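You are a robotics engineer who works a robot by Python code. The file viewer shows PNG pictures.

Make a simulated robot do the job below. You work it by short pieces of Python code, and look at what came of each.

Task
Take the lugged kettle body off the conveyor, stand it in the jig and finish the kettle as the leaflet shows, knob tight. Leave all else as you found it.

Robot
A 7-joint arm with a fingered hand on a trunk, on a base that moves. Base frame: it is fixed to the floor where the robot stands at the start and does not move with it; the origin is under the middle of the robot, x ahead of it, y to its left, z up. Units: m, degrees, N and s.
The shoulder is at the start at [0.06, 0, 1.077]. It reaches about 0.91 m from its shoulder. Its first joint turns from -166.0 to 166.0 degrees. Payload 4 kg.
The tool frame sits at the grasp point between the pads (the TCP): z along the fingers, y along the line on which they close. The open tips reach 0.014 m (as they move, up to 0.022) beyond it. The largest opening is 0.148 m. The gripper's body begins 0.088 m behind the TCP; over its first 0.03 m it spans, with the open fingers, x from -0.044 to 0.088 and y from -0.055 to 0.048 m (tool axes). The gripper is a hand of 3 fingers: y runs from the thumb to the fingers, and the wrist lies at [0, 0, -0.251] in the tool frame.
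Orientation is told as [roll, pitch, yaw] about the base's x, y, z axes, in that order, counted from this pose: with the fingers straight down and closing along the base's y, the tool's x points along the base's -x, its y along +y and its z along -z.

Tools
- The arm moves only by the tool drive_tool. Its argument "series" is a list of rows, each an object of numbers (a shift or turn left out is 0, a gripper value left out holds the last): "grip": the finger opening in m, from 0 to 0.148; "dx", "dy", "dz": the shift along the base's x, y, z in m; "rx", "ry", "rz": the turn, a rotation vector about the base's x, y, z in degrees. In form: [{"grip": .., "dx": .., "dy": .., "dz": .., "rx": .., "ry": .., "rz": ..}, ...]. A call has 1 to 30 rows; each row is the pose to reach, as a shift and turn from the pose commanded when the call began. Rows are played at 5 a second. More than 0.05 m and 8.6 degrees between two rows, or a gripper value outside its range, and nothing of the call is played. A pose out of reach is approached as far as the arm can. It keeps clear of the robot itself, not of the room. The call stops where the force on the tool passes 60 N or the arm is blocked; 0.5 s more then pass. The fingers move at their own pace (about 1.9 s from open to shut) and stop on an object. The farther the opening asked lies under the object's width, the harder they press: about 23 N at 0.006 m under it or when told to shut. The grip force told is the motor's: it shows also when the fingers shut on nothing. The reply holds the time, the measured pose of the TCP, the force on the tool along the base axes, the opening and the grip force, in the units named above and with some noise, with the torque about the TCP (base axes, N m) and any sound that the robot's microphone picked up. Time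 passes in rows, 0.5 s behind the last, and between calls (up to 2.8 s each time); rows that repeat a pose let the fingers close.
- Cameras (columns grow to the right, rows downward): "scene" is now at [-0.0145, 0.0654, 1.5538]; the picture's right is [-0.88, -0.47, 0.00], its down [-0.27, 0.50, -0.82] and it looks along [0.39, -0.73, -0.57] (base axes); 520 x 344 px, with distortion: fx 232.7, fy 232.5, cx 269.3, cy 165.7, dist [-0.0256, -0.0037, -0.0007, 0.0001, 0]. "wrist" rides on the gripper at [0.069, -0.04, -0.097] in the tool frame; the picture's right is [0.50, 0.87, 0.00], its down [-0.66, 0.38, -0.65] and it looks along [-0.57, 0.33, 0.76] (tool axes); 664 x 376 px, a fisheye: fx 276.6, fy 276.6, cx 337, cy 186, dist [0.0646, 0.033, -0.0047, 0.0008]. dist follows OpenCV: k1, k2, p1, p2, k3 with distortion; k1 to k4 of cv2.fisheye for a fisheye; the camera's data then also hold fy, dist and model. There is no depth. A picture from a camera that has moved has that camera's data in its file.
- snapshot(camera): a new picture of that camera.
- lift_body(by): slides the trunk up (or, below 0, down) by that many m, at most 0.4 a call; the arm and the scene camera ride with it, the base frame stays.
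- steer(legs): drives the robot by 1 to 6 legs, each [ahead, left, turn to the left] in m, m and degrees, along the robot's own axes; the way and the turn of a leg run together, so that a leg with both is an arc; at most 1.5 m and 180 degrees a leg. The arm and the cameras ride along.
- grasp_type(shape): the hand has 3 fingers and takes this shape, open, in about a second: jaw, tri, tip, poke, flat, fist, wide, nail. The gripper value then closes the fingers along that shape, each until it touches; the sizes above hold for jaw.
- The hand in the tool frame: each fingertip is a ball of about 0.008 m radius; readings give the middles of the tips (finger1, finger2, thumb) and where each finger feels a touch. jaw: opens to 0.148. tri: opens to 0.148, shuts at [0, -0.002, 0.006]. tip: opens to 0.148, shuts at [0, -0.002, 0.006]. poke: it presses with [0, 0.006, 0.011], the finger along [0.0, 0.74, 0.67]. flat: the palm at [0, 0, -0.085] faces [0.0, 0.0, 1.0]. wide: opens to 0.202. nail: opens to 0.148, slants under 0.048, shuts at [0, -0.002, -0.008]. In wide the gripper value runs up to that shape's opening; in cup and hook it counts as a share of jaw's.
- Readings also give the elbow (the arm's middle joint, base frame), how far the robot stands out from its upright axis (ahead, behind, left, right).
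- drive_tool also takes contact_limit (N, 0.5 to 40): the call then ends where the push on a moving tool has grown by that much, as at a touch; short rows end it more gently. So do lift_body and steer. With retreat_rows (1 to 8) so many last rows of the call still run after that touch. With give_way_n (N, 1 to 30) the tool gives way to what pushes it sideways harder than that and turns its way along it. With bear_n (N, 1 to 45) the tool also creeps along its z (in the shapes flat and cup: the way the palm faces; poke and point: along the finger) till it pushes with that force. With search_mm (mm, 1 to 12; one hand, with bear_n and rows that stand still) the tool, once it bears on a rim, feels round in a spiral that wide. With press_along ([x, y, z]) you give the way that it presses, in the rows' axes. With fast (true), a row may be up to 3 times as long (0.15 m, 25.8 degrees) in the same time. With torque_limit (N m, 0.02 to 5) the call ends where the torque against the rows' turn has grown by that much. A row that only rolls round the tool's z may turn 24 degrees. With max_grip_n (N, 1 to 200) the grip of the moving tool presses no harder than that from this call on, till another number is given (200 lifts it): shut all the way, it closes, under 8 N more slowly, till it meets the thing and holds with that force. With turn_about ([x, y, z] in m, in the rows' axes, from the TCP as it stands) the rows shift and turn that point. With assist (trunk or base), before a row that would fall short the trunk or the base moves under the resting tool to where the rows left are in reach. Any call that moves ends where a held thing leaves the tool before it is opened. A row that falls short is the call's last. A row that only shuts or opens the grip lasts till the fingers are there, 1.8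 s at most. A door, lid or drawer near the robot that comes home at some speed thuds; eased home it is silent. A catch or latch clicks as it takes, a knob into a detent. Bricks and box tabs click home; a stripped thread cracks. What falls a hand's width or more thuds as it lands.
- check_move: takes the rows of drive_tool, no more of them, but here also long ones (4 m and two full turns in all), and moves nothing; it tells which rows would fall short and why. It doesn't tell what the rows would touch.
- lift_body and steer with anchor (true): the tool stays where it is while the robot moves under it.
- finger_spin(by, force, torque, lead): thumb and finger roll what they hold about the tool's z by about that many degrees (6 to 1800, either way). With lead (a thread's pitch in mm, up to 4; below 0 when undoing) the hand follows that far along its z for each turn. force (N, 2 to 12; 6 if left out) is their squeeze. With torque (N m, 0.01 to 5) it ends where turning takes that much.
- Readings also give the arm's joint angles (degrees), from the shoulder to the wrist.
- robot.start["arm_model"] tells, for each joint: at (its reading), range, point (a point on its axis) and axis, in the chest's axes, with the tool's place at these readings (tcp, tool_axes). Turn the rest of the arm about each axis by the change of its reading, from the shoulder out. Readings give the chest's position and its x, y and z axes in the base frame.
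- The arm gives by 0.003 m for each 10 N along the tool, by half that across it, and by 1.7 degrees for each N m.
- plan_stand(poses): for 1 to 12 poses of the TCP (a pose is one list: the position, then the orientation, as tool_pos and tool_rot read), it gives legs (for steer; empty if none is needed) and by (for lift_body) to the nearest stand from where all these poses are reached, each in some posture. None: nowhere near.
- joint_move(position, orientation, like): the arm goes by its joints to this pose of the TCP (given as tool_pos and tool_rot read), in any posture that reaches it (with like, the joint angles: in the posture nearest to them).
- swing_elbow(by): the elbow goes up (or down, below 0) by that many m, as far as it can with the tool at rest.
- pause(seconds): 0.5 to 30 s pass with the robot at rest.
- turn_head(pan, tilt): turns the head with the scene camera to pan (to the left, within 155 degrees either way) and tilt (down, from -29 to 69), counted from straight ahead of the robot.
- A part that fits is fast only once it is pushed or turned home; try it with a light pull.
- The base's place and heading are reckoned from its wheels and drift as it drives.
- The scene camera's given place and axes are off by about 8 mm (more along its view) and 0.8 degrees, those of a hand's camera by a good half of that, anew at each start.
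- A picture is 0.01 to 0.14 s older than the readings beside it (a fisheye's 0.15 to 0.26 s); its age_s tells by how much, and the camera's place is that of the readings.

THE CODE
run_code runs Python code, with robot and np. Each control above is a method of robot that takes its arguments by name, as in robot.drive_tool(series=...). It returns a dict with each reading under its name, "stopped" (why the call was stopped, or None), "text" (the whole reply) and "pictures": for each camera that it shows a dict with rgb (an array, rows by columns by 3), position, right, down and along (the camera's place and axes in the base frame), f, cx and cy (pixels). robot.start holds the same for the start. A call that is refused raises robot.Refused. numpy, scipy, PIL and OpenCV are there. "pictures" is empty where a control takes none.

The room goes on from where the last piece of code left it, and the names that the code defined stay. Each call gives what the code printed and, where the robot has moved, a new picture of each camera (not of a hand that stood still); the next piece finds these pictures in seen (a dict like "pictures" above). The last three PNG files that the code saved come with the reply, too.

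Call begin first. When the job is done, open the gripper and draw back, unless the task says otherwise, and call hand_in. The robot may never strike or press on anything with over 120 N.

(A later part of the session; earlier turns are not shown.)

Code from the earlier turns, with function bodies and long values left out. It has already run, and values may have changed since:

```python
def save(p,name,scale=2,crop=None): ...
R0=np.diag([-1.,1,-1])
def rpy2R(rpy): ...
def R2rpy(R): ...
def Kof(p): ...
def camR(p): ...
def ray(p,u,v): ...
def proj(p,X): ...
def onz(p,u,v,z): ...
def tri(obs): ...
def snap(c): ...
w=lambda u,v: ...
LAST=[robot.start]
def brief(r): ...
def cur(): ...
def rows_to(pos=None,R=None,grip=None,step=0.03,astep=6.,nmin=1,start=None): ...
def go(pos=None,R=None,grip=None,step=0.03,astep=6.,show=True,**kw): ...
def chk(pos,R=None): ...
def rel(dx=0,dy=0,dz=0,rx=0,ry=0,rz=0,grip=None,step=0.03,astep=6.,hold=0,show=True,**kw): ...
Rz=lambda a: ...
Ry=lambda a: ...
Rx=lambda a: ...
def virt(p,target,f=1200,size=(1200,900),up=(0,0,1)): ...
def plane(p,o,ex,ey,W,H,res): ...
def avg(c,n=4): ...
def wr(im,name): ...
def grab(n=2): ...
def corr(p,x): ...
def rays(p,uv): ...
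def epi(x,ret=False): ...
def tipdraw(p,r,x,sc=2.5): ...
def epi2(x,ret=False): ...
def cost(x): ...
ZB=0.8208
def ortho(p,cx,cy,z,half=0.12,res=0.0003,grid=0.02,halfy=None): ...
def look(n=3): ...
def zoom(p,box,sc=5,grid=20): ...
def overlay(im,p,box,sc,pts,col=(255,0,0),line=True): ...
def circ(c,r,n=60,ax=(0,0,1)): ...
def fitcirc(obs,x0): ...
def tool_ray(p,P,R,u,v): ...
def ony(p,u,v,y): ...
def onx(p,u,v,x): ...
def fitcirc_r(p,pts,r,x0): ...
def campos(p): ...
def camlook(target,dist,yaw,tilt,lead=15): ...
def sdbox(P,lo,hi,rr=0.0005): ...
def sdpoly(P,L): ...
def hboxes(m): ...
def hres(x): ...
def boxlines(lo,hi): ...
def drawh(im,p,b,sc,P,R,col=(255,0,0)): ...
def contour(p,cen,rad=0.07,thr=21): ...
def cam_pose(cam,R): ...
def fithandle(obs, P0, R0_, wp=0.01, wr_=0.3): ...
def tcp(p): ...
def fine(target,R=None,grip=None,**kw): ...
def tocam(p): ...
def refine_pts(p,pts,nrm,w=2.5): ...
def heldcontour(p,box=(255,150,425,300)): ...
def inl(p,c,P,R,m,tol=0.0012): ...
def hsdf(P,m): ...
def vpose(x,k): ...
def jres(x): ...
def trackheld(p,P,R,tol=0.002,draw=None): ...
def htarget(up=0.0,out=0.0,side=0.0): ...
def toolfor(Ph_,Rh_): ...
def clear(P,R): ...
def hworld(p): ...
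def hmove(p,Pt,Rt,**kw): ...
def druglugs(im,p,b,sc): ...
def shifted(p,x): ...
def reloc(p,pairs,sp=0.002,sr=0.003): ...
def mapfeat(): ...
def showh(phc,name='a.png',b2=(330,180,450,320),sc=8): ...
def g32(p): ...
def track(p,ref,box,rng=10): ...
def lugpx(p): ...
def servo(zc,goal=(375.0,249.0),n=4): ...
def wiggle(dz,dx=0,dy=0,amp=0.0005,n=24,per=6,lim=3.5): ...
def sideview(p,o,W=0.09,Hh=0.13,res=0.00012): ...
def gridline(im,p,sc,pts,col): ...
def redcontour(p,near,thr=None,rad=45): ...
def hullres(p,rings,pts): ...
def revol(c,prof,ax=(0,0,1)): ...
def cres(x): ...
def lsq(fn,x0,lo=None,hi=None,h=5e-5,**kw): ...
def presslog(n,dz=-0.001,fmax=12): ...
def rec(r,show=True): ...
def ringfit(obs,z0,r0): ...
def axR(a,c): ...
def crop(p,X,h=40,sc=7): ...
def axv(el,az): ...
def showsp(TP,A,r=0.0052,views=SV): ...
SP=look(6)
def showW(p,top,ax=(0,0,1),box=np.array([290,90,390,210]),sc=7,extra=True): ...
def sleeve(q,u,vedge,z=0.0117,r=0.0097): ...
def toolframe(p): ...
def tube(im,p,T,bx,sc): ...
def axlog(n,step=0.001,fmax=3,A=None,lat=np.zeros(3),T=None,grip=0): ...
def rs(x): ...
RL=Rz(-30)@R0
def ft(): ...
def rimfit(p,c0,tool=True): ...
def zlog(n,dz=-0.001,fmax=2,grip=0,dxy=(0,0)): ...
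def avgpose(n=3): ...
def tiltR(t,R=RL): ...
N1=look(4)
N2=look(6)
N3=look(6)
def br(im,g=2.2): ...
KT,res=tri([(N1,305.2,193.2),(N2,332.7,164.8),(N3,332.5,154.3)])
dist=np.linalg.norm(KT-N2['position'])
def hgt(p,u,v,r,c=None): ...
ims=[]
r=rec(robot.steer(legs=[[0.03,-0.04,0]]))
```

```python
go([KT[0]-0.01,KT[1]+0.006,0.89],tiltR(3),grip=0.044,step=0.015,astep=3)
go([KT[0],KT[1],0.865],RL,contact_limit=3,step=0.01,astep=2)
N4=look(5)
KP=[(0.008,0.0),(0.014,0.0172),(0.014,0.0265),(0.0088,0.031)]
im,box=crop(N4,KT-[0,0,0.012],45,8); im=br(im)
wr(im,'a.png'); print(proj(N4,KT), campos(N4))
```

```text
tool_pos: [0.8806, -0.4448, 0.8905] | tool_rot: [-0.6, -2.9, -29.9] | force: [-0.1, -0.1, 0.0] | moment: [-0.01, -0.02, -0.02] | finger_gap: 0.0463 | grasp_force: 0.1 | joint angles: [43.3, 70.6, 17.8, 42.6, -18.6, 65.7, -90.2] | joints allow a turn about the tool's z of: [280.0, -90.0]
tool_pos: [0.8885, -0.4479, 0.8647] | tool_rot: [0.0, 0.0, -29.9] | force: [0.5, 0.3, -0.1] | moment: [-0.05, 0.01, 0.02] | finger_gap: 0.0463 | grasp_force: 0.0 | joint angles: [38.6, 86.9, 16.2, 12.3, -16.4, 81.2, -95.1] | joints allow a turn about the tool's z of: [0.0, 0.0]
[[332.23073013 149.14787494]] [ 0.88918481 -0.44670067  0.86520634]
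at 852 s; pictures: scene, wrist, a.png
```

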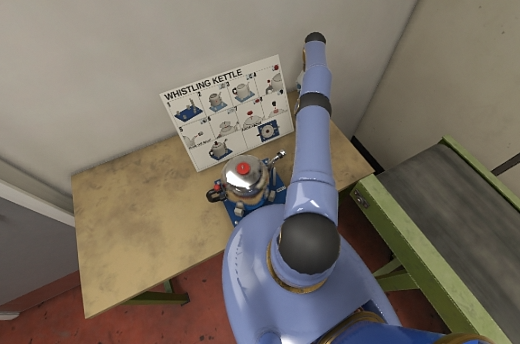

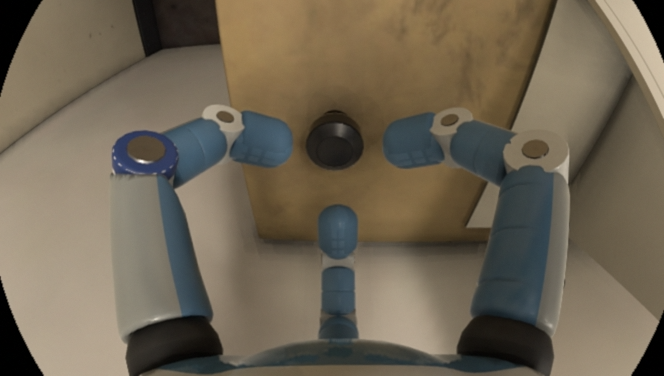

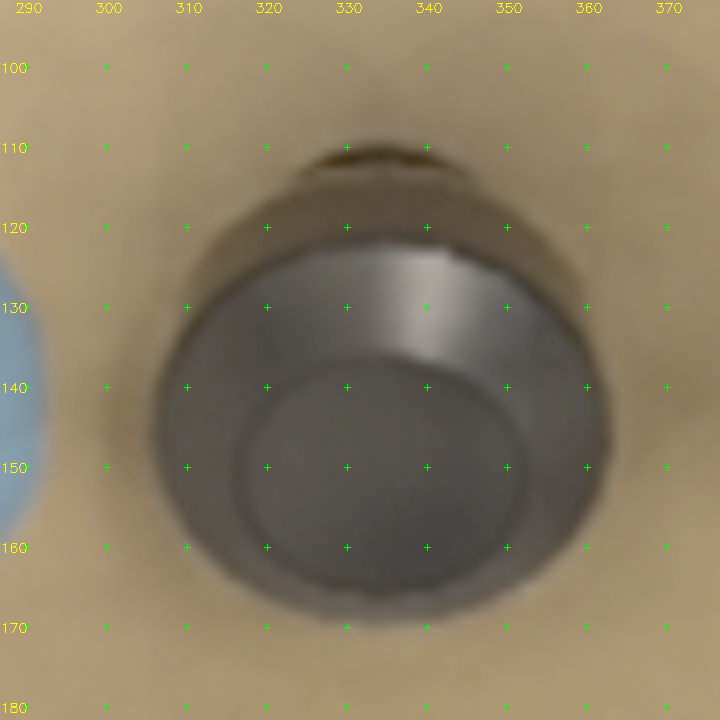

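```python
Kc=onz(N4,334.3,151.0,0.852); print(Kc)
rel(dx=-0.018,dy=0.014,dz=0.02,step=0.01)
r=rec(robot.steer(legs=[[0.008,-0.012,0]]))
print([l for l in r['text'].split('\n') if l.startswith(('robot x','chest pos'))])
go([Kc[0],Kc[1],0.86],RL,contact_limit=3,step=0.01,astep=2)
N5=look(5)
im,box=crop(N5,Kc-[0,0,0.008],45,8); im=br(im)
for c in revol([Kc[0],Kc[1],ZB],KP): overlay(im,N5,box,8,c)
wr(im,'a.png'); print(proj(N5,Kc), campos(N5))
```

```text
[ 0.89219707 -0.44759774  0.852     ]
tool_pos: [0.8874, -0.4448, 0.8715] | tool_rot: [0.0, 0.0, -29.9] | force: [-1.0, 0.0, -0.2] | moment: [0.04, -0.01, -0.01] | finger_gap: 0.0463 | grasp_force: 0.0 | joint angles: [37.0, 92.0, 15.6, 1.0, -15.6, 87.0, -96.7] | out of reach, approached as far as the arm can: row 2 (row 2: joint 4 at its end (1 is at the shoulder); short by 0.008 m and 0.0 degrees) | joints allow a turn about the tool's z of: [260.0, -80.0]
tool_pos: [0.8945, -0.457, 0.8709] | tool_rot: [0.1, 0.1, -29.9] | force: [-0.2, 0.1, -1.0] | moment: [-0.01, 0.02, 0.0] | finger_gap: 0.0463 | grasp_force: 0.1 | joint angles: [37.2, 91.2, 15.6, 2.6, -15.6, 86.4, -96.5]
['robot x, y, heading: [0.3064, -0.0592, 0.2]', 'chest position: [0.3064, -0.064, 1.15]']
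tool_pos: [0.8967, -0.4537, 0.8662] | tool_rot: [0.0, 0.3, -30.0] | force: [0.6, -0.1, -0.5] | moment: [0.0, 0.02, 0.04] | finger_gap: 0.0463 | grasp_force: 0.0 | joint angles: [36.7, 92.2, 15.6, 1.4, -15.6, 86.8, -96.3] | out of reach, approached as far as the arm can: row 2 (row 2: joint 4 at its end (1 is at the shoulder); short by 0.009 m and 0.0 degrees) | joints allow a turn about the tool's z of: [260.0, -80.0]
[[351.31450638 136.87113199]] [ 0.89658674 -0.4550435   0.86650407]
at 855 s; pictures: scene, wrist, a.png
```

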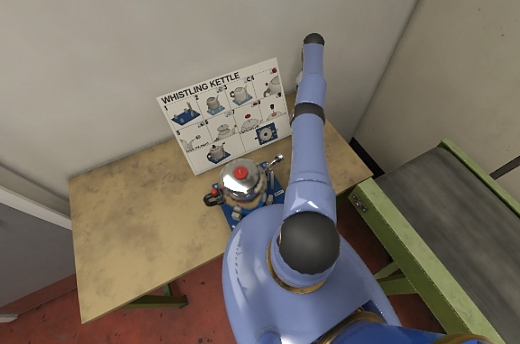

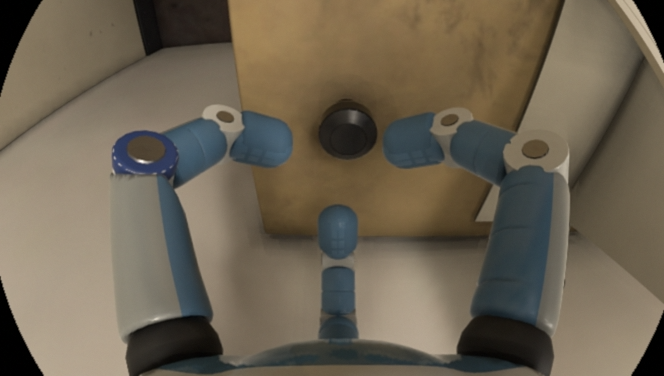

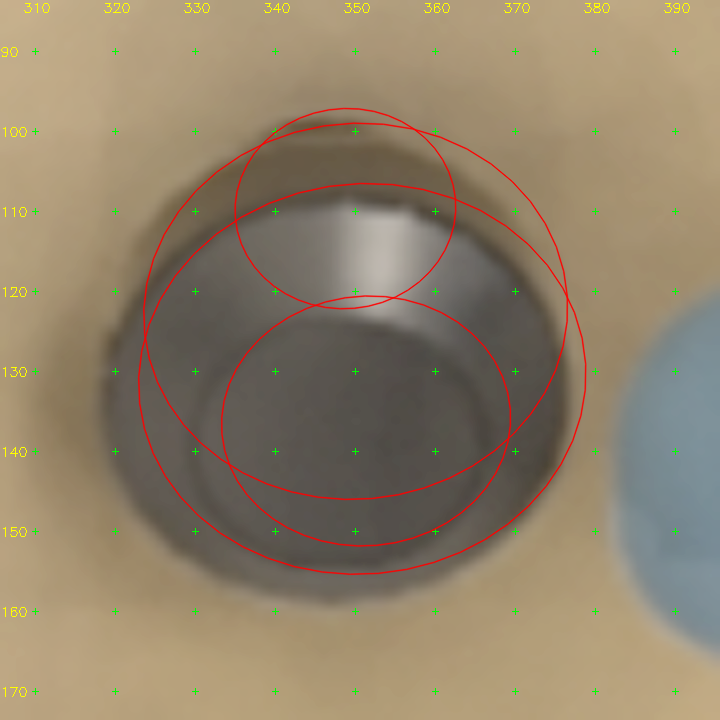

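```python
r=rel(dx=0.002,dy=-0.002,dz=0.08,step=0.01,contact_limit=4)
P,_=cur()
if P[2]>0.92:
    r=rec(robot.joint_move(position=[0.87,-0.435,0.945],orientation=[0,0,-30],like=[45,62,18,55,-19,65,-90]))
print(LAST[0]['text'])
```

```text
tool_pos: [0.8981, -0.4557, 0.9454] | tool_rot: [0.0, 0.3, -30.0] | force: [0.5, 1.1, -0.5] | moment: [0.02, -0.03, 0.0] | finger_gap: 0.0463 | grasp_force: 0.1 | joint angles: [38.2, 77.8, 11.0, 16.8, -10.7, 86.0, -95.0] | joints allow a turn about the tool's z of: [0.0, 0.0]
tool_pos: [0.8706, -0.4352, 0.9439] | tool_rot: [0.1, -0.2, -30.2] | force: [0.7, -0.5, -0.2] | moment: [0.06, 0.01, 0.0] | finger_gap: 0.0463 | grasp_force: 0.0 | joint angles: [43.1, 62.1, 16.0, 50.4, -15.2, 68.9, -89.6]
time: 860.0
tool_pos: [0.8706, -0.4352, 0.9439]
tool_rot: [0.1, -0.2, -30.2]
force: [0.7, -0.5, -0.2]
moment: [0.06, 0.01, 0.0]
finger_gap: 0.0463
grasp_force: 0.0
shape: nail
fingertips: [[0.0252, 0.0148, -0.0082], [-0.0261, 0.0151, -0.0077], [0.0001, -0.0294, -0.0083]]
joint angles: [43.1, 62.1, 16.0, 50.4, -15.2, 68.9, -89.6]
elbow: [0.6026, -0.2673, 1.2769]
trunk travel left (down, up): [-0.585, 0.005]
robot x, y, heading: [0.3063, -0.0592, 0.2]
stands out: [0.643, 0.325, 0.311, 0.445]
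chest position: [0.3061, -0.0638, 1.1516]
chest axes: [[1.0, 0.0025, 0.0], [-0.0025, 1.0, 0.0001], [0.0, -0.0001, 1.0]]
head pan, tilt: [-29.9, 59.9]
at 860 s; pictures: scene, wrist
```

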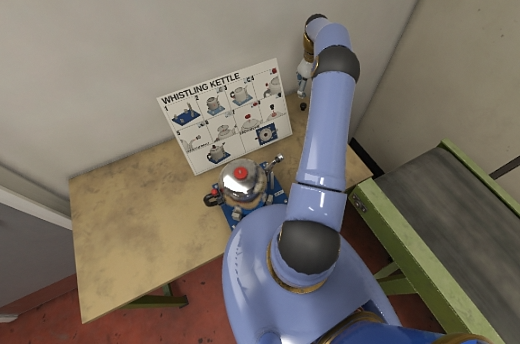

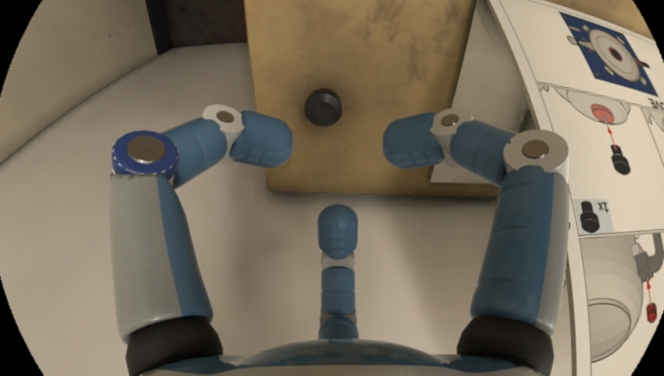

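```python
Kc=onz(N5,347.6,139.0,0.852); print(Kc)
RK=tiltR(1.5)
go([Kc[0]-0.004,Kc[1]+0.003,0.89],RK,step=0.012,astep=2)
go([Kc[0],Kc[1],0.858],RK,contact_limit=3,step=0.008,astep=2)
N6=look(5)
im,box=crop(N6,Kc-[0,0,0.008],45,8); im=br(im)
for c in revol([Kc[0],Kc[1],ZB],KP): overlay(im,N6,box,8,c)
wr(im,'a.png'); print(proj(N6,Kc), campos(N6))
```

```text
[ 0.89339771 -0.4493808   0.852     ]
tool_pos: [0.8886, -0.4461, 0.89] | tool_rot: [-0.5, -1.4, -29.6] | force: [-0.1, 0.2, 0.2] | moment: [0.01, -0.01, 0.02] | finger_gap: 0.0463 | grasp_force: 0.0 | joint angles: [41.5, 71.3, 15.2, 41.4, -15.9, 67.4, -90.7] | joints allow a turn about the tool's z of: [280.0, -90.0]
tool_pos: [0.8926, -0.4497, 0.8586] | tool_rot: [0.1, -1.1, -30.2] | force: [0.0, 0.6, 0.1] | moment: [-0.04, 0.03, -0.04] | finger_gap: 0.0463 | grasp_force: 0.1 | joint angles: [41.0, 76.8, 15.2, 35.7, -15.7, 67.5, -91.2] | joints allow a turn about the tool's z of: [280.0, -90.0]
[[338.70705864 152.83980905]] [ 0.89304837 -0.45053167  0.85936149]
at 864 s; pictures: scene, wrist, a.png
```

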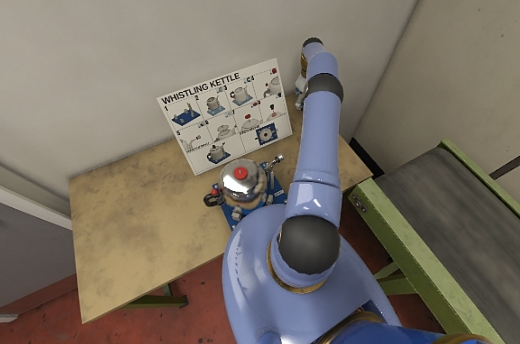

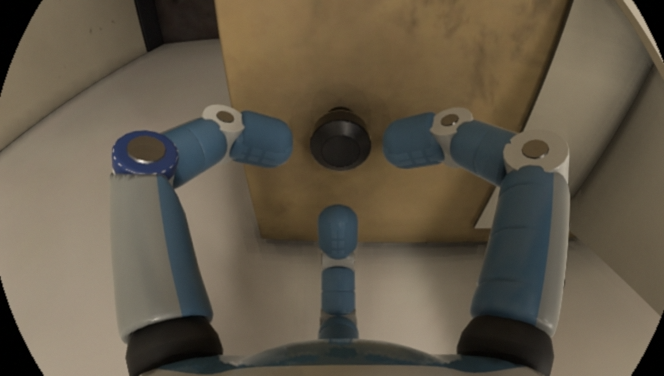

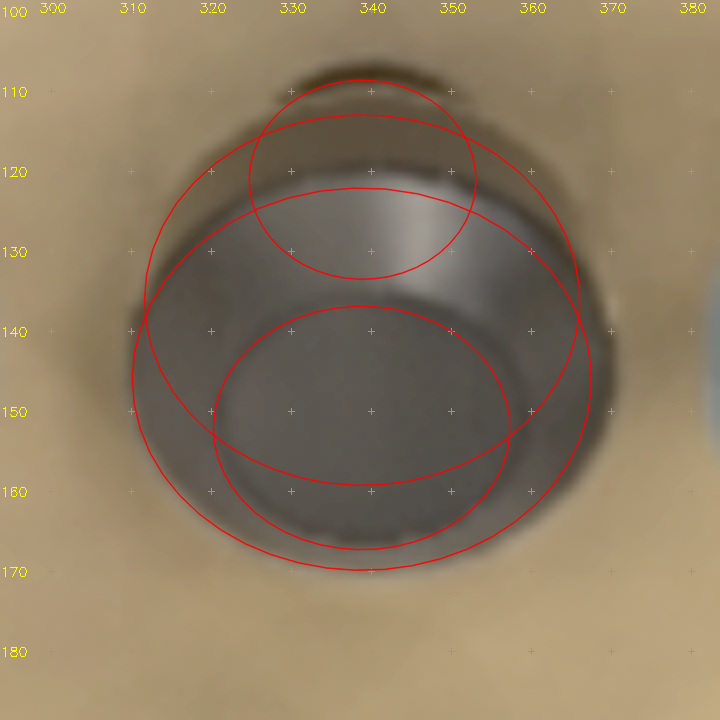

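```python
Kc=onz(N6,340.2,151.3,0.852); print(Kc)
go([Kc[0],Kc[1],0.84],RK,contact_limit=2.5,step=0.006,astep=2,show=False)
fine([Kc[0],Kc[1],0.8338],RK,contact_limit=2.5,step=0.004,hold=2)
rel(grip=0.036,hold=4,max_grip_n=5); ft()
N7=look(5); print(campos(N7))
q=tocam(N7); bxk=np.array([285,115,390,225]); im=br(zoom(q,bxk,7,10))
for c in revol([0,0,campos(N7)[2]-ZB],[(0.008,0.0),(0.0147,0.0172),(0.0147,0.0265),(0.009,0.031)],(0,0,-1)): overlay(im,q,bxk,7,c)
wr(im,'a.png')
```

```text
[ 0.89251158 -0.44867314  0.852     ]
tool_pos: [0.8929, -0.4505, 0.8354] | tool_rot: [-0.4, -1.7, -29.6] | force: [-0.7, -0.4, 0.2] | mean force: [-0.45, -0.32, -0.79] | moment: [0.0, -0.04, 0.0] | finger_gap: 0.0463 | grasp_force: 0.1 | joint angles: [40.9, 78.3, 14.7, 36.9, -16.2, 64.3, -91.2] | joints allow a turn about the tool's z of: [280.0, -90.0]
tool_pos: [0.8914, -0.4494, 0.8345] | tool_rot: [-0.4, -1.7, -29.6] | force: [-0.1, 0.0, -0.1] | mean force: [0.04, -0.06, -0.18] | moment: [-0.01, 0.03, -0.01] | finger_gap: 0.0351 | grasp_force: 0.1 | joint angles: [40.9, 78.0, 14.7, 37.6, -16.2, 63.9, -91.1] | joints allow a turn about the tool's z of: [280.0, -90.0]
['fingertips: [[0.0217, 0.0132, -0.008], [-0.0216, 0.0132, -0.0078], [0.0006, -0.0259, -0.0081]]']
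[ 0.89163695 -0.44986853  0.83391194]
at 868 s; pictures: scene, wrist, a.png
```

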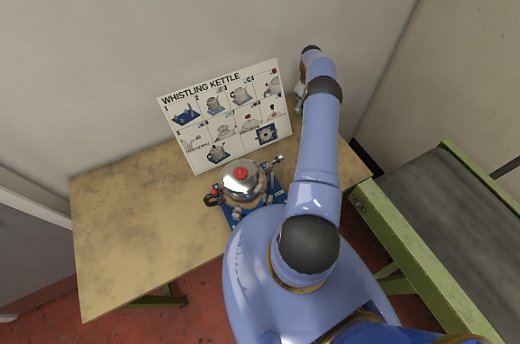

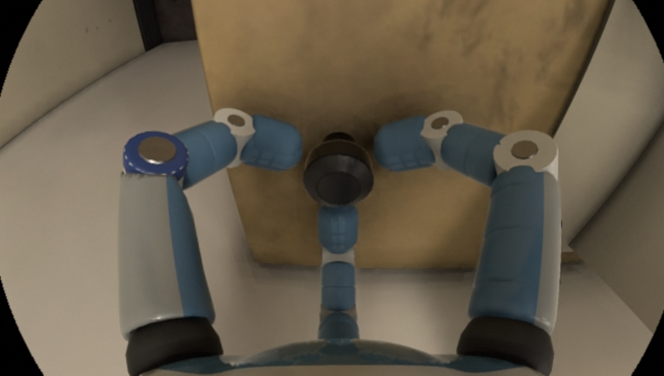

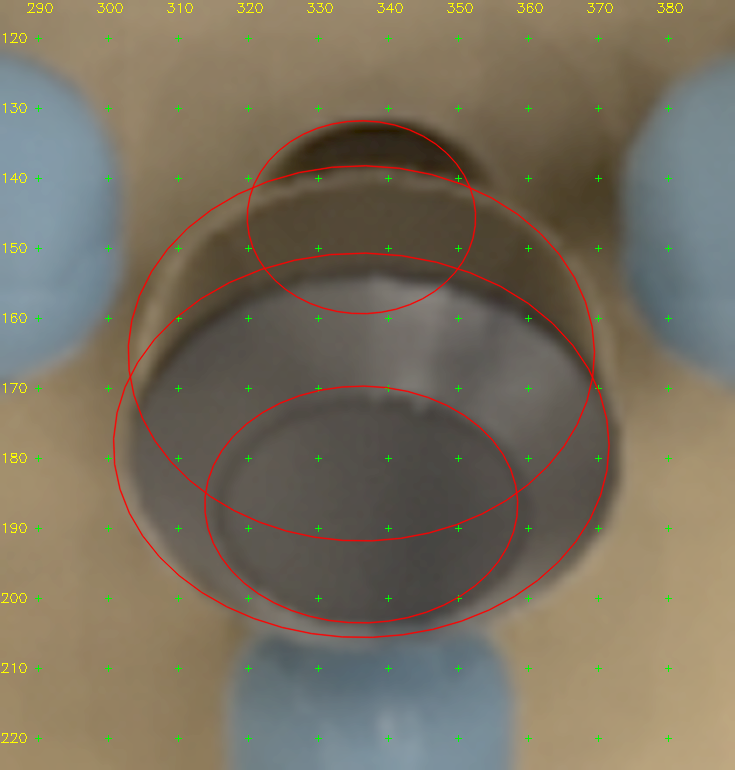

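```python
rel(grip=0,hold=8,max_grip_n=5); ft()
N8=look(4)
rel(dz=0.016,step=0.004,grip=0,hold=1)
rel(grip=0,hold=3,max_grip_n=7,show=False); ft()
go([0.84,-0.41,0.90],RL,step=0.012,grip=0); ft()
N9=look(5)
def showK(p,top=None,ax=(0,0,-1)):
    q=tocam(p); im=br(zoom(q,bxk,6,10))
    if top is not None:
        for c in revol(top,[(0.008,0.0),(0.0147,0.0172),(0.0147,0.0265),(0.009,0.031)],ax): overlay(im,q,bxk,6,c)
    return im
wr(np.hstack([showK(N8),showK(N9)]),'a.png')
```

```text
tool_pos: [0.8915, -0.4495, 0.8345] | tool_rot: [-0.4, -1.7, -29.6] | force: [0.3, 0.7, -0.5] | mean force: [0.03, -0.05, -0.08] | moment: [0.01, 0.0, 0.05] | finger_gap: 0.0274 | grasp_force: 5.1 | touch: [[0.0134, 0.0067, -0.0087], [-0.0134, 0.0063, -0.0088], [-0.0015, -0.0155, -0.0096]] | joint angles: [40.9, 78.1, 14.7, 37.5, -16.2, 63.9, -91.1] | joints allow a turn about the tool's z of: [280.0, -90.0]
['fingertips: [[0.0179, 0.0099, -0.0088], [-0.0181, 0.0097, -0.0091], [-0.0001, -0.0223, -0.0092]]', 'touch: [[0.0134, 0.0067, -0.0087], [-0.0134, 0.0063, -0.0088], [-0.0015, -0.0155, -0.0096]]']
tool_pos: [0.8921, -0.4483, 0.8508] | tool_rot: [-0.4, -1.7, -29.6] | force: [0.4, -0.7, 0.0] | moment: [0.0, 0.02, -0.03] | finger_gap: 0.0274 | grasp_force: 4.8 | touch: [[0.0129, 0.0069, -0.0087], [-0.0136, 0.006, -0.0087], [-0.0012, -0.0157, -0.0091]] | joint angles: [41.1, 76.0, 14.8, 38.8, -16.0, 64.7, -91.0] | joints allow a turn about the tool's z of: [280.0, -90.0]
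['fingertips: [[0.0186, 0.0096, -0.0092], [-0.0179, 0.0094, -0.0092], [-0.0001, -0.0223, -0.0092]]', 'touch: [[0.0123, 0.0058, -0.009], [-0.0127, 0.0057, -0.0095], [-0.001, -0.0162, -0.0085]]']
tool_pos: [0.8389, -0.4082, 0.9008] | tool_rot: [0.4, 0.2, -30.2] | force: [0.5, -0.1, -0.7] | moment: [0.0, -0.01, 0.0] | finger_gap: 0.0269 | grasp_force: 7.2 | touch: [[0.0129, 0.0065, -0.0097], [-0.0137, 0.0057, -0.0092], [-0.0006, -0.0161, -0.009]] | joint angles: [45.8, 57.8, 17.3, 68.2, -17.1, 56.6, -86.5] | joints allow a turn about the tool's z of: [290.0, -100.0]
['fingertips: [[0.0186, 0.0096, -0.0092], [-0.0179, 0.0094, -0.0092], [-0.0001, -0.0223, -0.0092]]', 'touch: [[0.0129, 0.0065, -0.0097], [-0.0137, 0.0057, -0.0092], [-0.0006, -0.0161, -0.009]]']
at 876 s; pictures: scene, wrist, a.png
```

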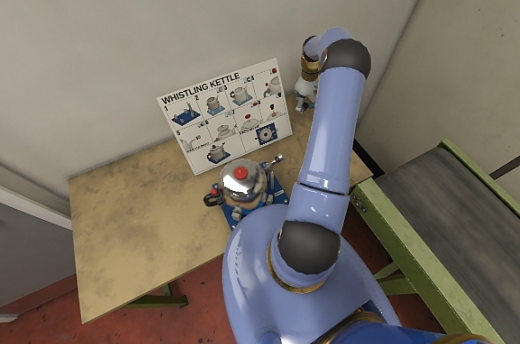

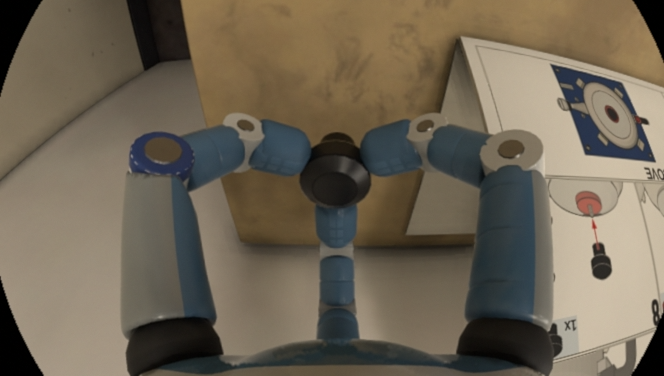

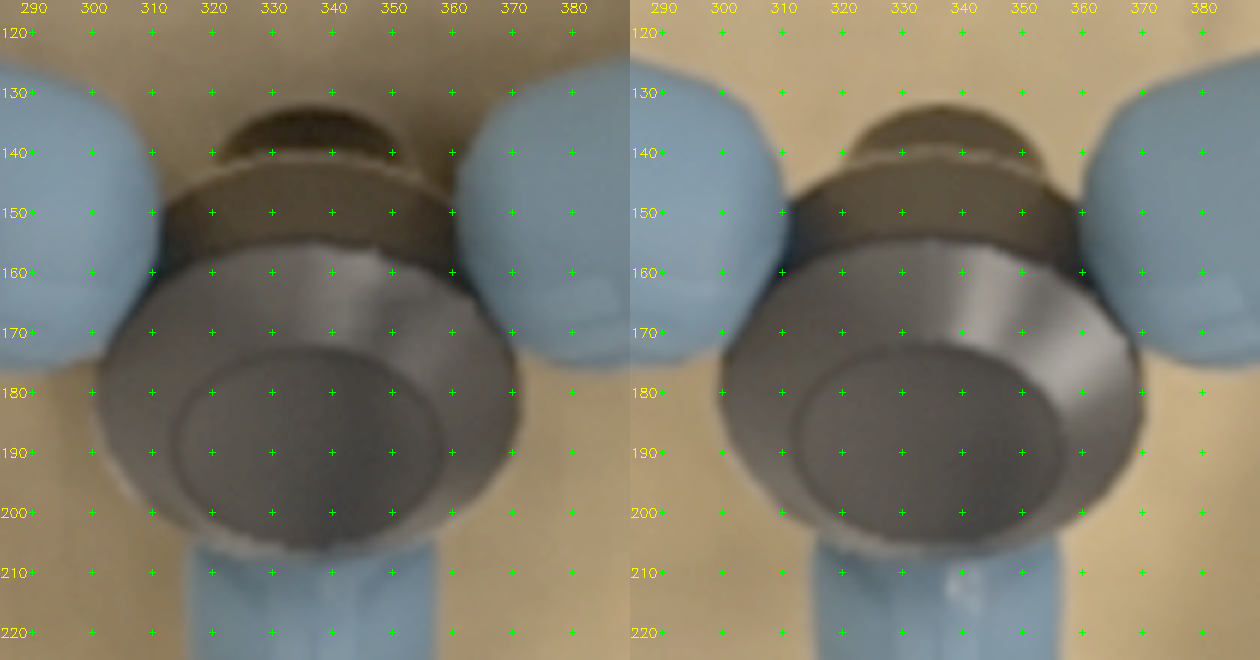

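```python
go([0.79,-0.40,1.07],RL,step=0.015,grip=0)
r=rec(robot.steer(legs=[[-0.09,0.045,0]]))
print([l for l in r['text'].split('\n') if l.startswith(('robot x','chest pos'))])
rec(robot.turn_head(pan=-5,tilt=52),False)
go([0.642,-0.040,1.065],RL,step=0.015,grip=0); ft()
B1=look(5)
go([0.642,-0.040,1.065],Rz(-120)@R0,astep=7,grip=0)
B2=look(5)
bxs=np.array([290,60,390,220])
wr(np.hstack([zoom(B1,bxs,6,10),zoom(B2,bxs,6,10)]),'a.png')
```

```text
tool_pos: [0.7909, -0.3985, 1.0701] | tool_rot: [0.0, 0.0, -30.1] | force: [0.2, -0.3, -0.1] | moment: [0.0, 0.01, 0.01] | finger_gap: 0.0265 | grasp_force: 6.7 | touch: [[0.0123, 0.0062, -0.0071], [-0.013, 0.0067, -0.0093], [-0.0007, -0.0158, -0.0095]] | joint angles: [50.9, 37.2, 20.1, 74.9, -12.7, 70.0, -90.0] | joints allow a turn about the tool's z of: [300.0, -100.0]
tool_pos: [0.702, -0.3554, 1.0706] | tool_rot: [0.0, 0.1, -30.1] | force: [-0.2, 0.6, -0.3] | moment: [0.0, 0.03, -0.01] | finger_gap: 0.0265 | grasp_force: 7.2 | touch: [[0.0119, 0.0063, -0.0075], [-0.0127, 0.006, -0.0092], [-0.0013, -0.0158, -0.009]] | joint angles: [50.8, 37.3, 20.0, 74.9, -12.7, 70.1, -90.0]
['robot x, y, heading: [0.2156, -0.0199, 0.1]', 'chest position: [0.2157, -0.0185, 1.1501]']
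tool_pos: [0.6422, -0.0387, 1.0649] | tool_rot: [-0.1, 0.0, -30.1] | force: [0.3, 0.2, -0.8] | moment: [0.02, 0.02, 0.02] | finger_gap: 0.0263 | grasp_force: 7.6 | touch: [[0.0134, 0.006, -0.0092], [-0.0129, 0.006, -0.0086], [-0.0003, -0.0158, -0.0087]] | joint angles: [30.5, 9.5, 29.8, 118.4, -5.8, 53.5, -57.3] | joints allow a turn about the tool's z of: [230.0, -120.0]
['fingertips: [[0.0174, 0.0098, -0.0091], [-0.0177, 0.0089, -0.0075], [-0.0001, -0.0223, -0.0092]]', 'touch: [[0.0134, 0.006, -0.0092], [-0.0129, 0.006, -0.0086], [-0.0003, -0.0158, -0.0087]]']
tool_pos: [0.6414, -0.0389, 1.0635] | tool_rot: [0.0, 0.0, -120.1] | force: [-0.1, 0.4, -0.3] | moment: [0.05, -0.04, -0.04] | finger_gap: 0.0268 | grasp_force: 6.6 | touch: [[0.0132, 0.0062, -0.0085], [-0.0132, 0.006, -0.0092], [-0.0015, -0.0157, -0.0087]] | joint angles: [20.6, 8.8, 18.6, 118.4, -3.4, 53.4, 29.9] | joints allow a turn about the tool's z of: [140.0, -210.0]
at 890 s; pictures: scene, wrist, a.png
```

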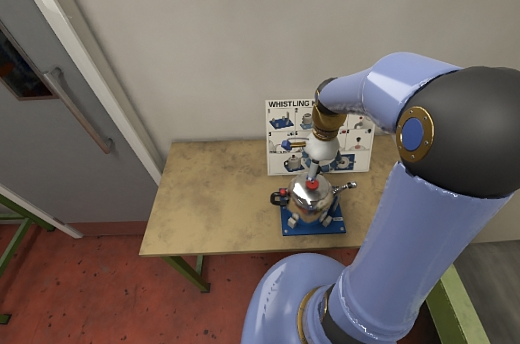

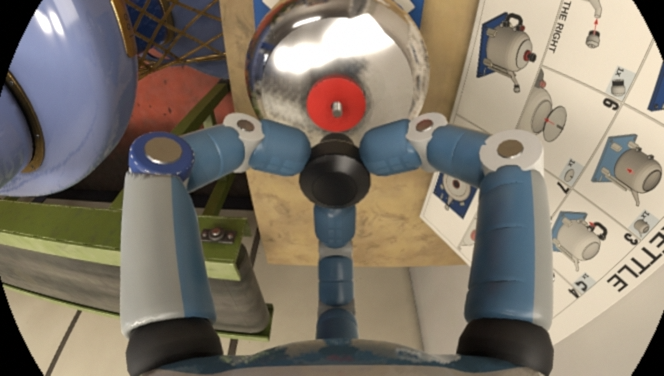

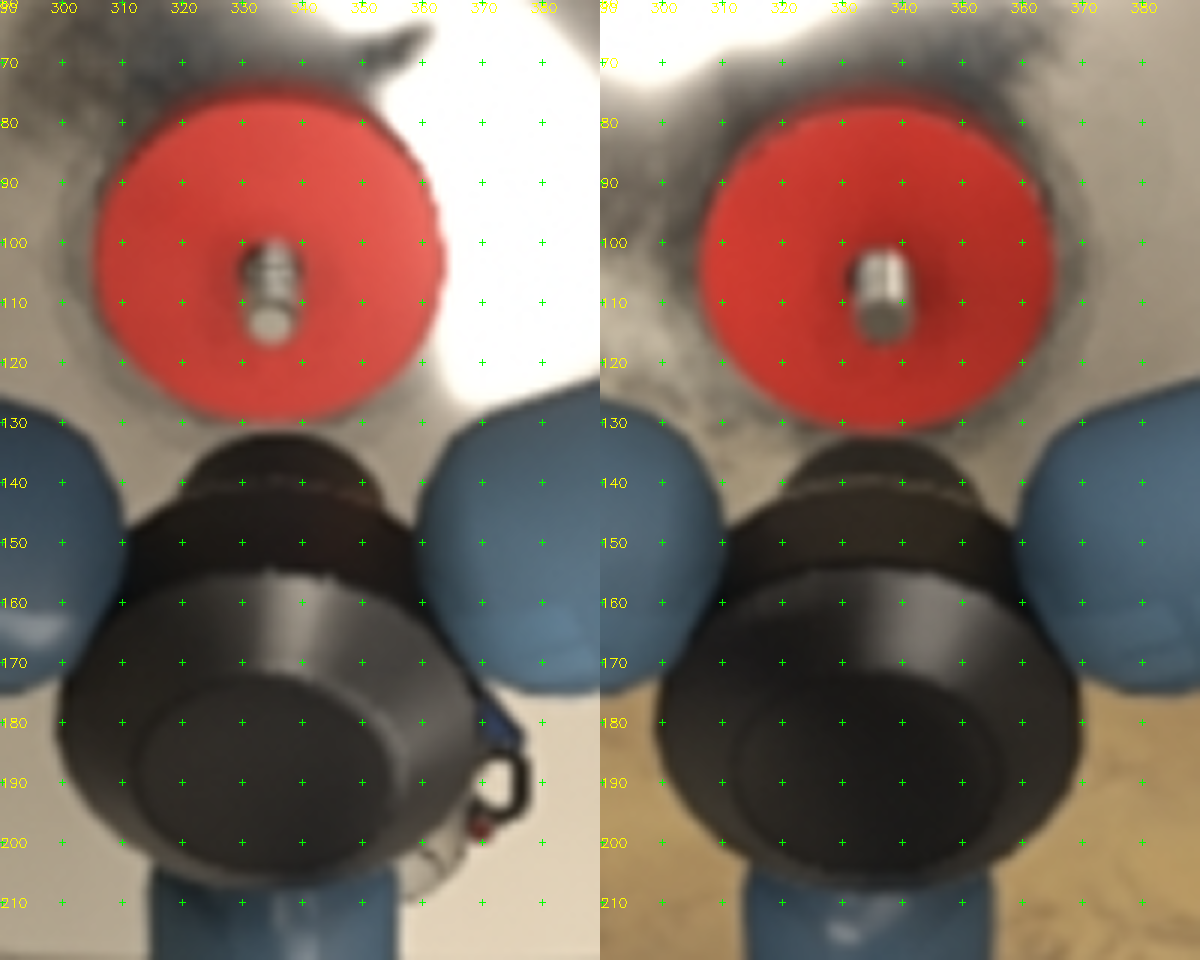

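```python
SK3,res=tri([(B1,334.7,113.8),(B2,336.8,113.2)]); print(SK3,res, onz(B1,334.7,113.8,1.014),onz(B2,336.8,113.2,1.014))
def knobpose(p,top,edge,zb=0.0132,r=0.008):
    q=tocam(p); T=onz(q,*top,zb-0.0312); Bc=sleeve(q,edge[0],edge[1],zb,r); a=(Bc-T)/np.linalg.norm(Bc-T); return T,Bc,a
T7,B7,a7=knobpose(N7,(337.8,188.2),(338.6,131.7)); print('bench',T7.round(4),B7.round(4),a7.round(3),'true down in tool',(toolframe(N7)[1].T@[0,0,-1]).round(3))
Tk,Bk,ak=knobpose(B2,(334.2,188.8),(336.5,132.4)); print('now',Tk.round(4),Bk.round(4),ak.round(3))
```

```text
[ 0.6427 -0.0393  1.0136] [0.0004, 0.0004] [ 0.64281188 -0.03956745  1.014     ] [ 0.64245523 -0.03882959  1.014     ]
bench [ 0.0001  0.0007 -0.018 ] [0.0006 0.0011 0.0132] [0.018 0.013 1.   ] true down in tool [0.03  0.006 1.   ]
now [-0.0009 -0.0004 -0.018 ] [-0.0003  0.0004  0.0132] [0.021 0.023 1.   ]
at 890 s; pictures: none, as the robot has not moved
```

```python
go([0.6427,-0.0393,1.055],RL,astep=7,grip=0)
B3=look(5)
wr(zoom(B3,np.array([295,80,380,160]),9,10),'b.png')
print(proj(B3,SK3))
Bk=np.array([-0.0001,0.0004,0.0132])
tg=SK3-RL@Bk; print(tg)
go([tg[0],tg[1],1.038],RL,step=0.006,grip=0,show=False)
fine([tg[0],tg[1],1.032],RL,grip=0,hold=2)
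P,Rt=avgpose(2); e=SK3-(P+Rt@Bk); print(P,e)
rel(e[0],e[1],-0.001,grip=0,hold=2,show=False)
zlog(12,fmax=1.5)
B4=look(4); wr(showK(B4),'a.png')
```

```text
tool_pos: [0.644, -0.0401, 1.0561] | tool_rot: [0.1, 0.2, -30.3] | force: [0.6, -0.4, -0.3] | moment: [0.01, -0.01, -0.02] | finger_gap: 0.0261 | grasp_force: 6.8 | touch: [[0.013, 0.0058, -0.008], [-0.0133, 0.0063, -0.0094], [0.0003, -0.0157, -0.0087]] | joint angles: [32.0, 10.6, 31.1, 118.9, -6.8, 52.3, -56.6] | joints allow a turn about the tool's z of: [230.0, -170.0]
[[340.55635876 117.70588929]]
[ 0.6424134  -0.03959641  1.0268    ]
tool_pos: [0.6437, -0.038, 1.0321] | tool_rot: [0.2, -0.4, -29.9] | force: [0.3, 0.9, 1.3] | mean force: [0.6, 0.36, -0.36] | moment: [-0.02, 0.02, 0.02] | finger_gap: 0.0262 | grasp_force: 7.3 | touch: [[0.0135, 0.0058, -0.0077], [-0.0129, 0.0061, -0.0086], [-0.0007, -0.0161, -0.0089]] | joint angles: [30.9, 12.9, 30.6, 121.0, -8.8, 47.8, -55.0] | joints allow a turn about the tool's z of: [240.0, -170.0]
[ 0.64399659 -0.03868108  1.03249284] [-0.00168701 -0.00092361 -0.00569569]
0 [ 0.6414 -0.041   1.0303] [-0.07, -0.11, -0.44] [0.01, 0.02, -0.01] 0.0262 6.7 
1 [ 0.6414 -0.041   1.0303] [0.27, -0.2, -0.02] [-0.03, 0.0, 0.01] 0.0262 7.1 
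2 [ 0.6419 -0.0405  1.0293] [0.03, -0.32, -0.17] [-0.01, -0.01, 0.02] 0.0262 6.6 
3 [ 0.6427 -0.041   1.0278] [0.2, -0.07, -0.27] [-0.02, 0.02, 0.01] 0.0262 6.7 
4 [ 0.6419 -0.0396  1.0261] [-0.02, -0.36, -0.26] [0.04, 0.02, -0.01] 0.0262 7.4 
5 [ 0.642  -0.0396  1.0259] [-0.12, -0.02, -0.03] [-0.02, 0.02, 0.04] 0.0262 7.7 
6 [ 0.6426 -0.0409  1.0249] [0.41, 0.38, 0.22] [0.02, -0.01, -0.01] 0.0262 7.1 
7 [ 0.6428 -0.0408  1.0243] [0.62, 0.69, 1.59] [0.01, -0.01, -0.01] 0.0263 6.6
at 905 s; pictures: scene, wrist, b.png, a.png
```

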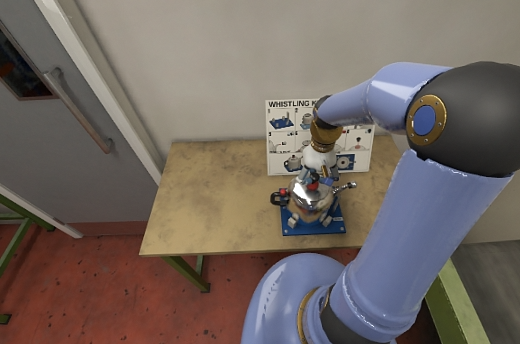

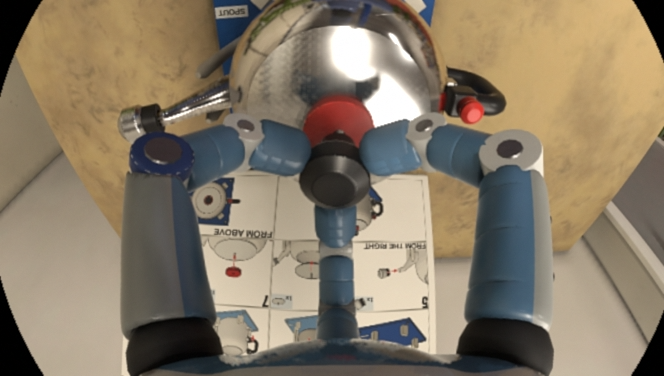

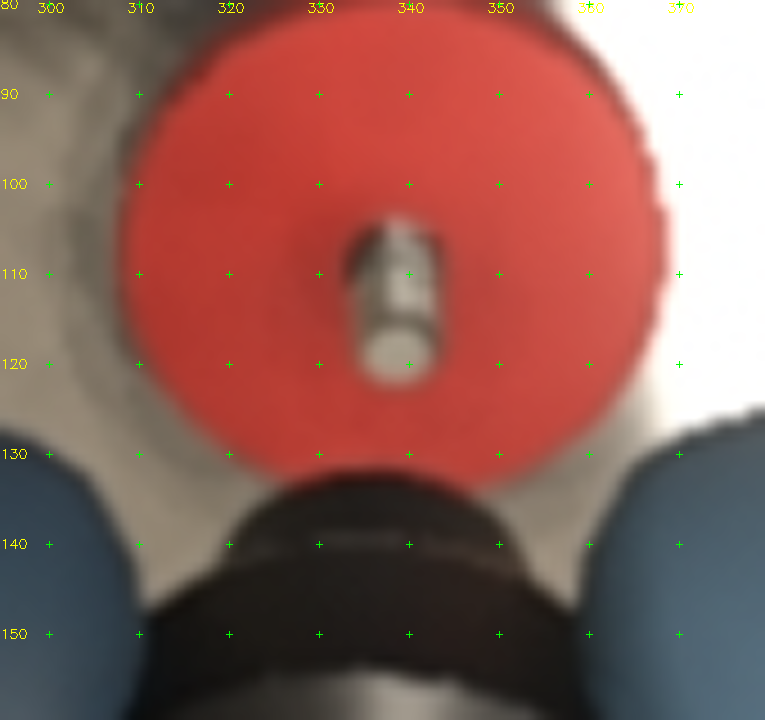

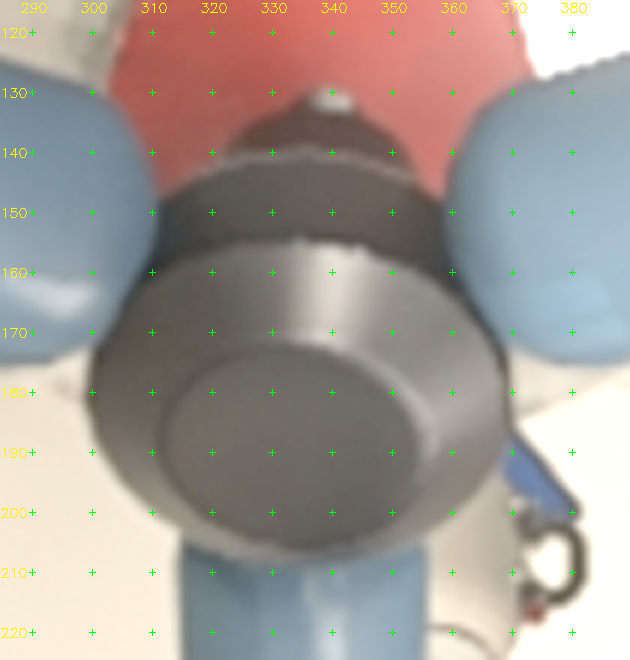

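```python
print(B4['right'])
zlog(2,dz=0,dxy=(0.0002,0.0008),fmax=5)
B5=look(4)
zlog(4,fmax=3.5)
B6=look(4); wr(np.hstack([showK(B5),showK(B6)]),'a.png'); ft()
```

```text
[0.00387659 0.99999099 0.00173081]
0 [ 0.6424 -0.04    1.0229] [-0.02, 0.92, 0.1] [0.01, 0.0, 0.03] 0.0263 6.9 
1 [ 0.6424 -0.0393  1.0241] [-0.01, 0.16, -0.3] [0.03, -0.03, 0.04] 0.0263 6.9 
0 [ 0.6425 -0.0391  1.0236] [0.07, 0.29, -0.3] [0.01, 0.01, 0.03] 0.0263 7.3 
1 [ 0.643  -0.0387  1.0216] [0.16, -0.25, -0.07] [0.02, -0.01, -0.02] 0.0263 7.0 
2 [ 0.6432 -0.0388  1.0211] [-0.13, -0.06, -0.26] [0.01, -0.01, 0.02] 0.0263 7.1 
3 [ 0.6434 -0.0387  1.02  ] [0.18, 0.07, 0.1] [-0.03, 0.01, -0.02] 0.0263 6.9 
['fingertips: [[0.0172, 0.0095, -0.0078], [-0.0181, 0.009, -0.0094], [-0.0001, -0.0223, -0.0092]]', 'touch: [[0.0119, 0.0072, -0.008], [-0.0142, 0.0064, -0.0096], [-0.0011, -0.0164, -0.0091]]']
at 911 s; pictures: scene, wrist, a.png
```

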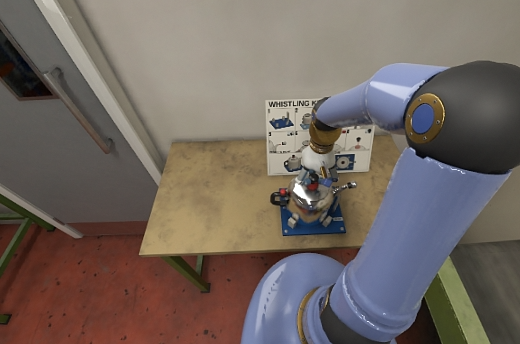

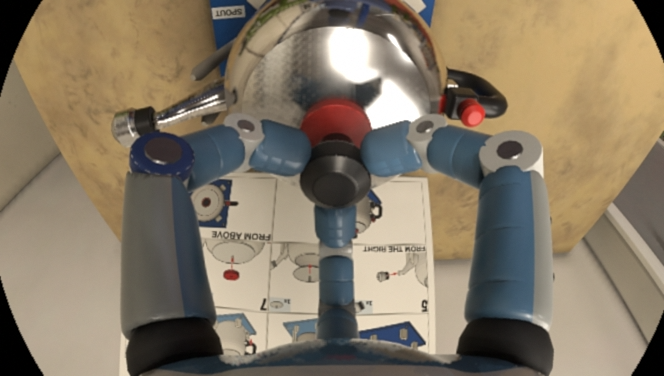

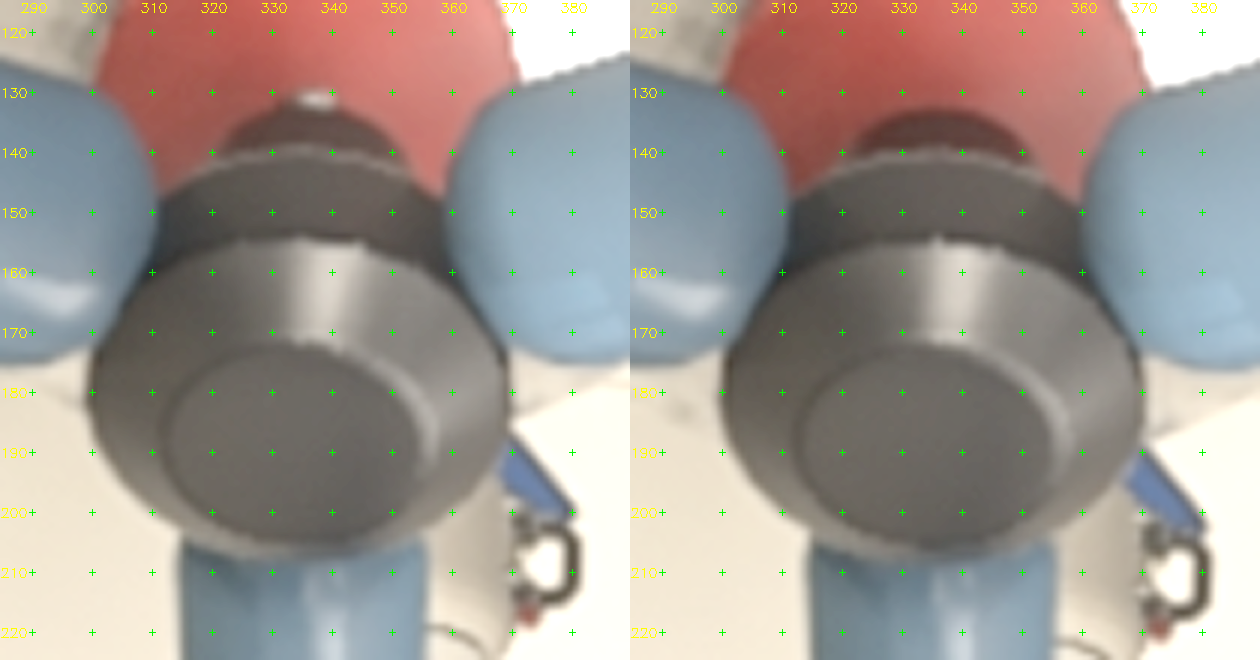

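```python
zlog(9,fmax=2.0)
B7_=look(4); wr(np.hstack([showK(B6),showK(B7_)]),'a.png'); ft()
```

```text
0 [ 0.6435 -0.0387  1.02  ] [-0.15, 0.09, -0.41] [0.0, -0.01, -0.02] 0.0263 7.1 
1 [ 0.6425 -0.0386  1.0188] [-0.19, 0.23, -0.12] [0.02, 0.0, 0.0] 0.0263 7.0 
2 [ 0.6423 -0.0385  1.0173] [-1.33, 0.1, 0.16] [-0.04, -0.03, 0.0] 0.0264 6.8 
3 [ 0.6422 -0.0384  1.0169] [-0.42, -0.02, 2.6] [-0.03, 0.02, -0.03] 0.0265 7.1 
['fingertips: [[0.0187, 0.0091, -0.0091], [-0.0181, 0.009, -0.0094], [-0.0001, -0.0223, -0.0092]]', 'touch: [[0.0127, 0.0057, -0.0082], [-0.0126, 0.0055, -0.0086], [-0.001, -0.0167, -0.0092]]']
at 916 s; pictures: scene, wrist, a.png
```

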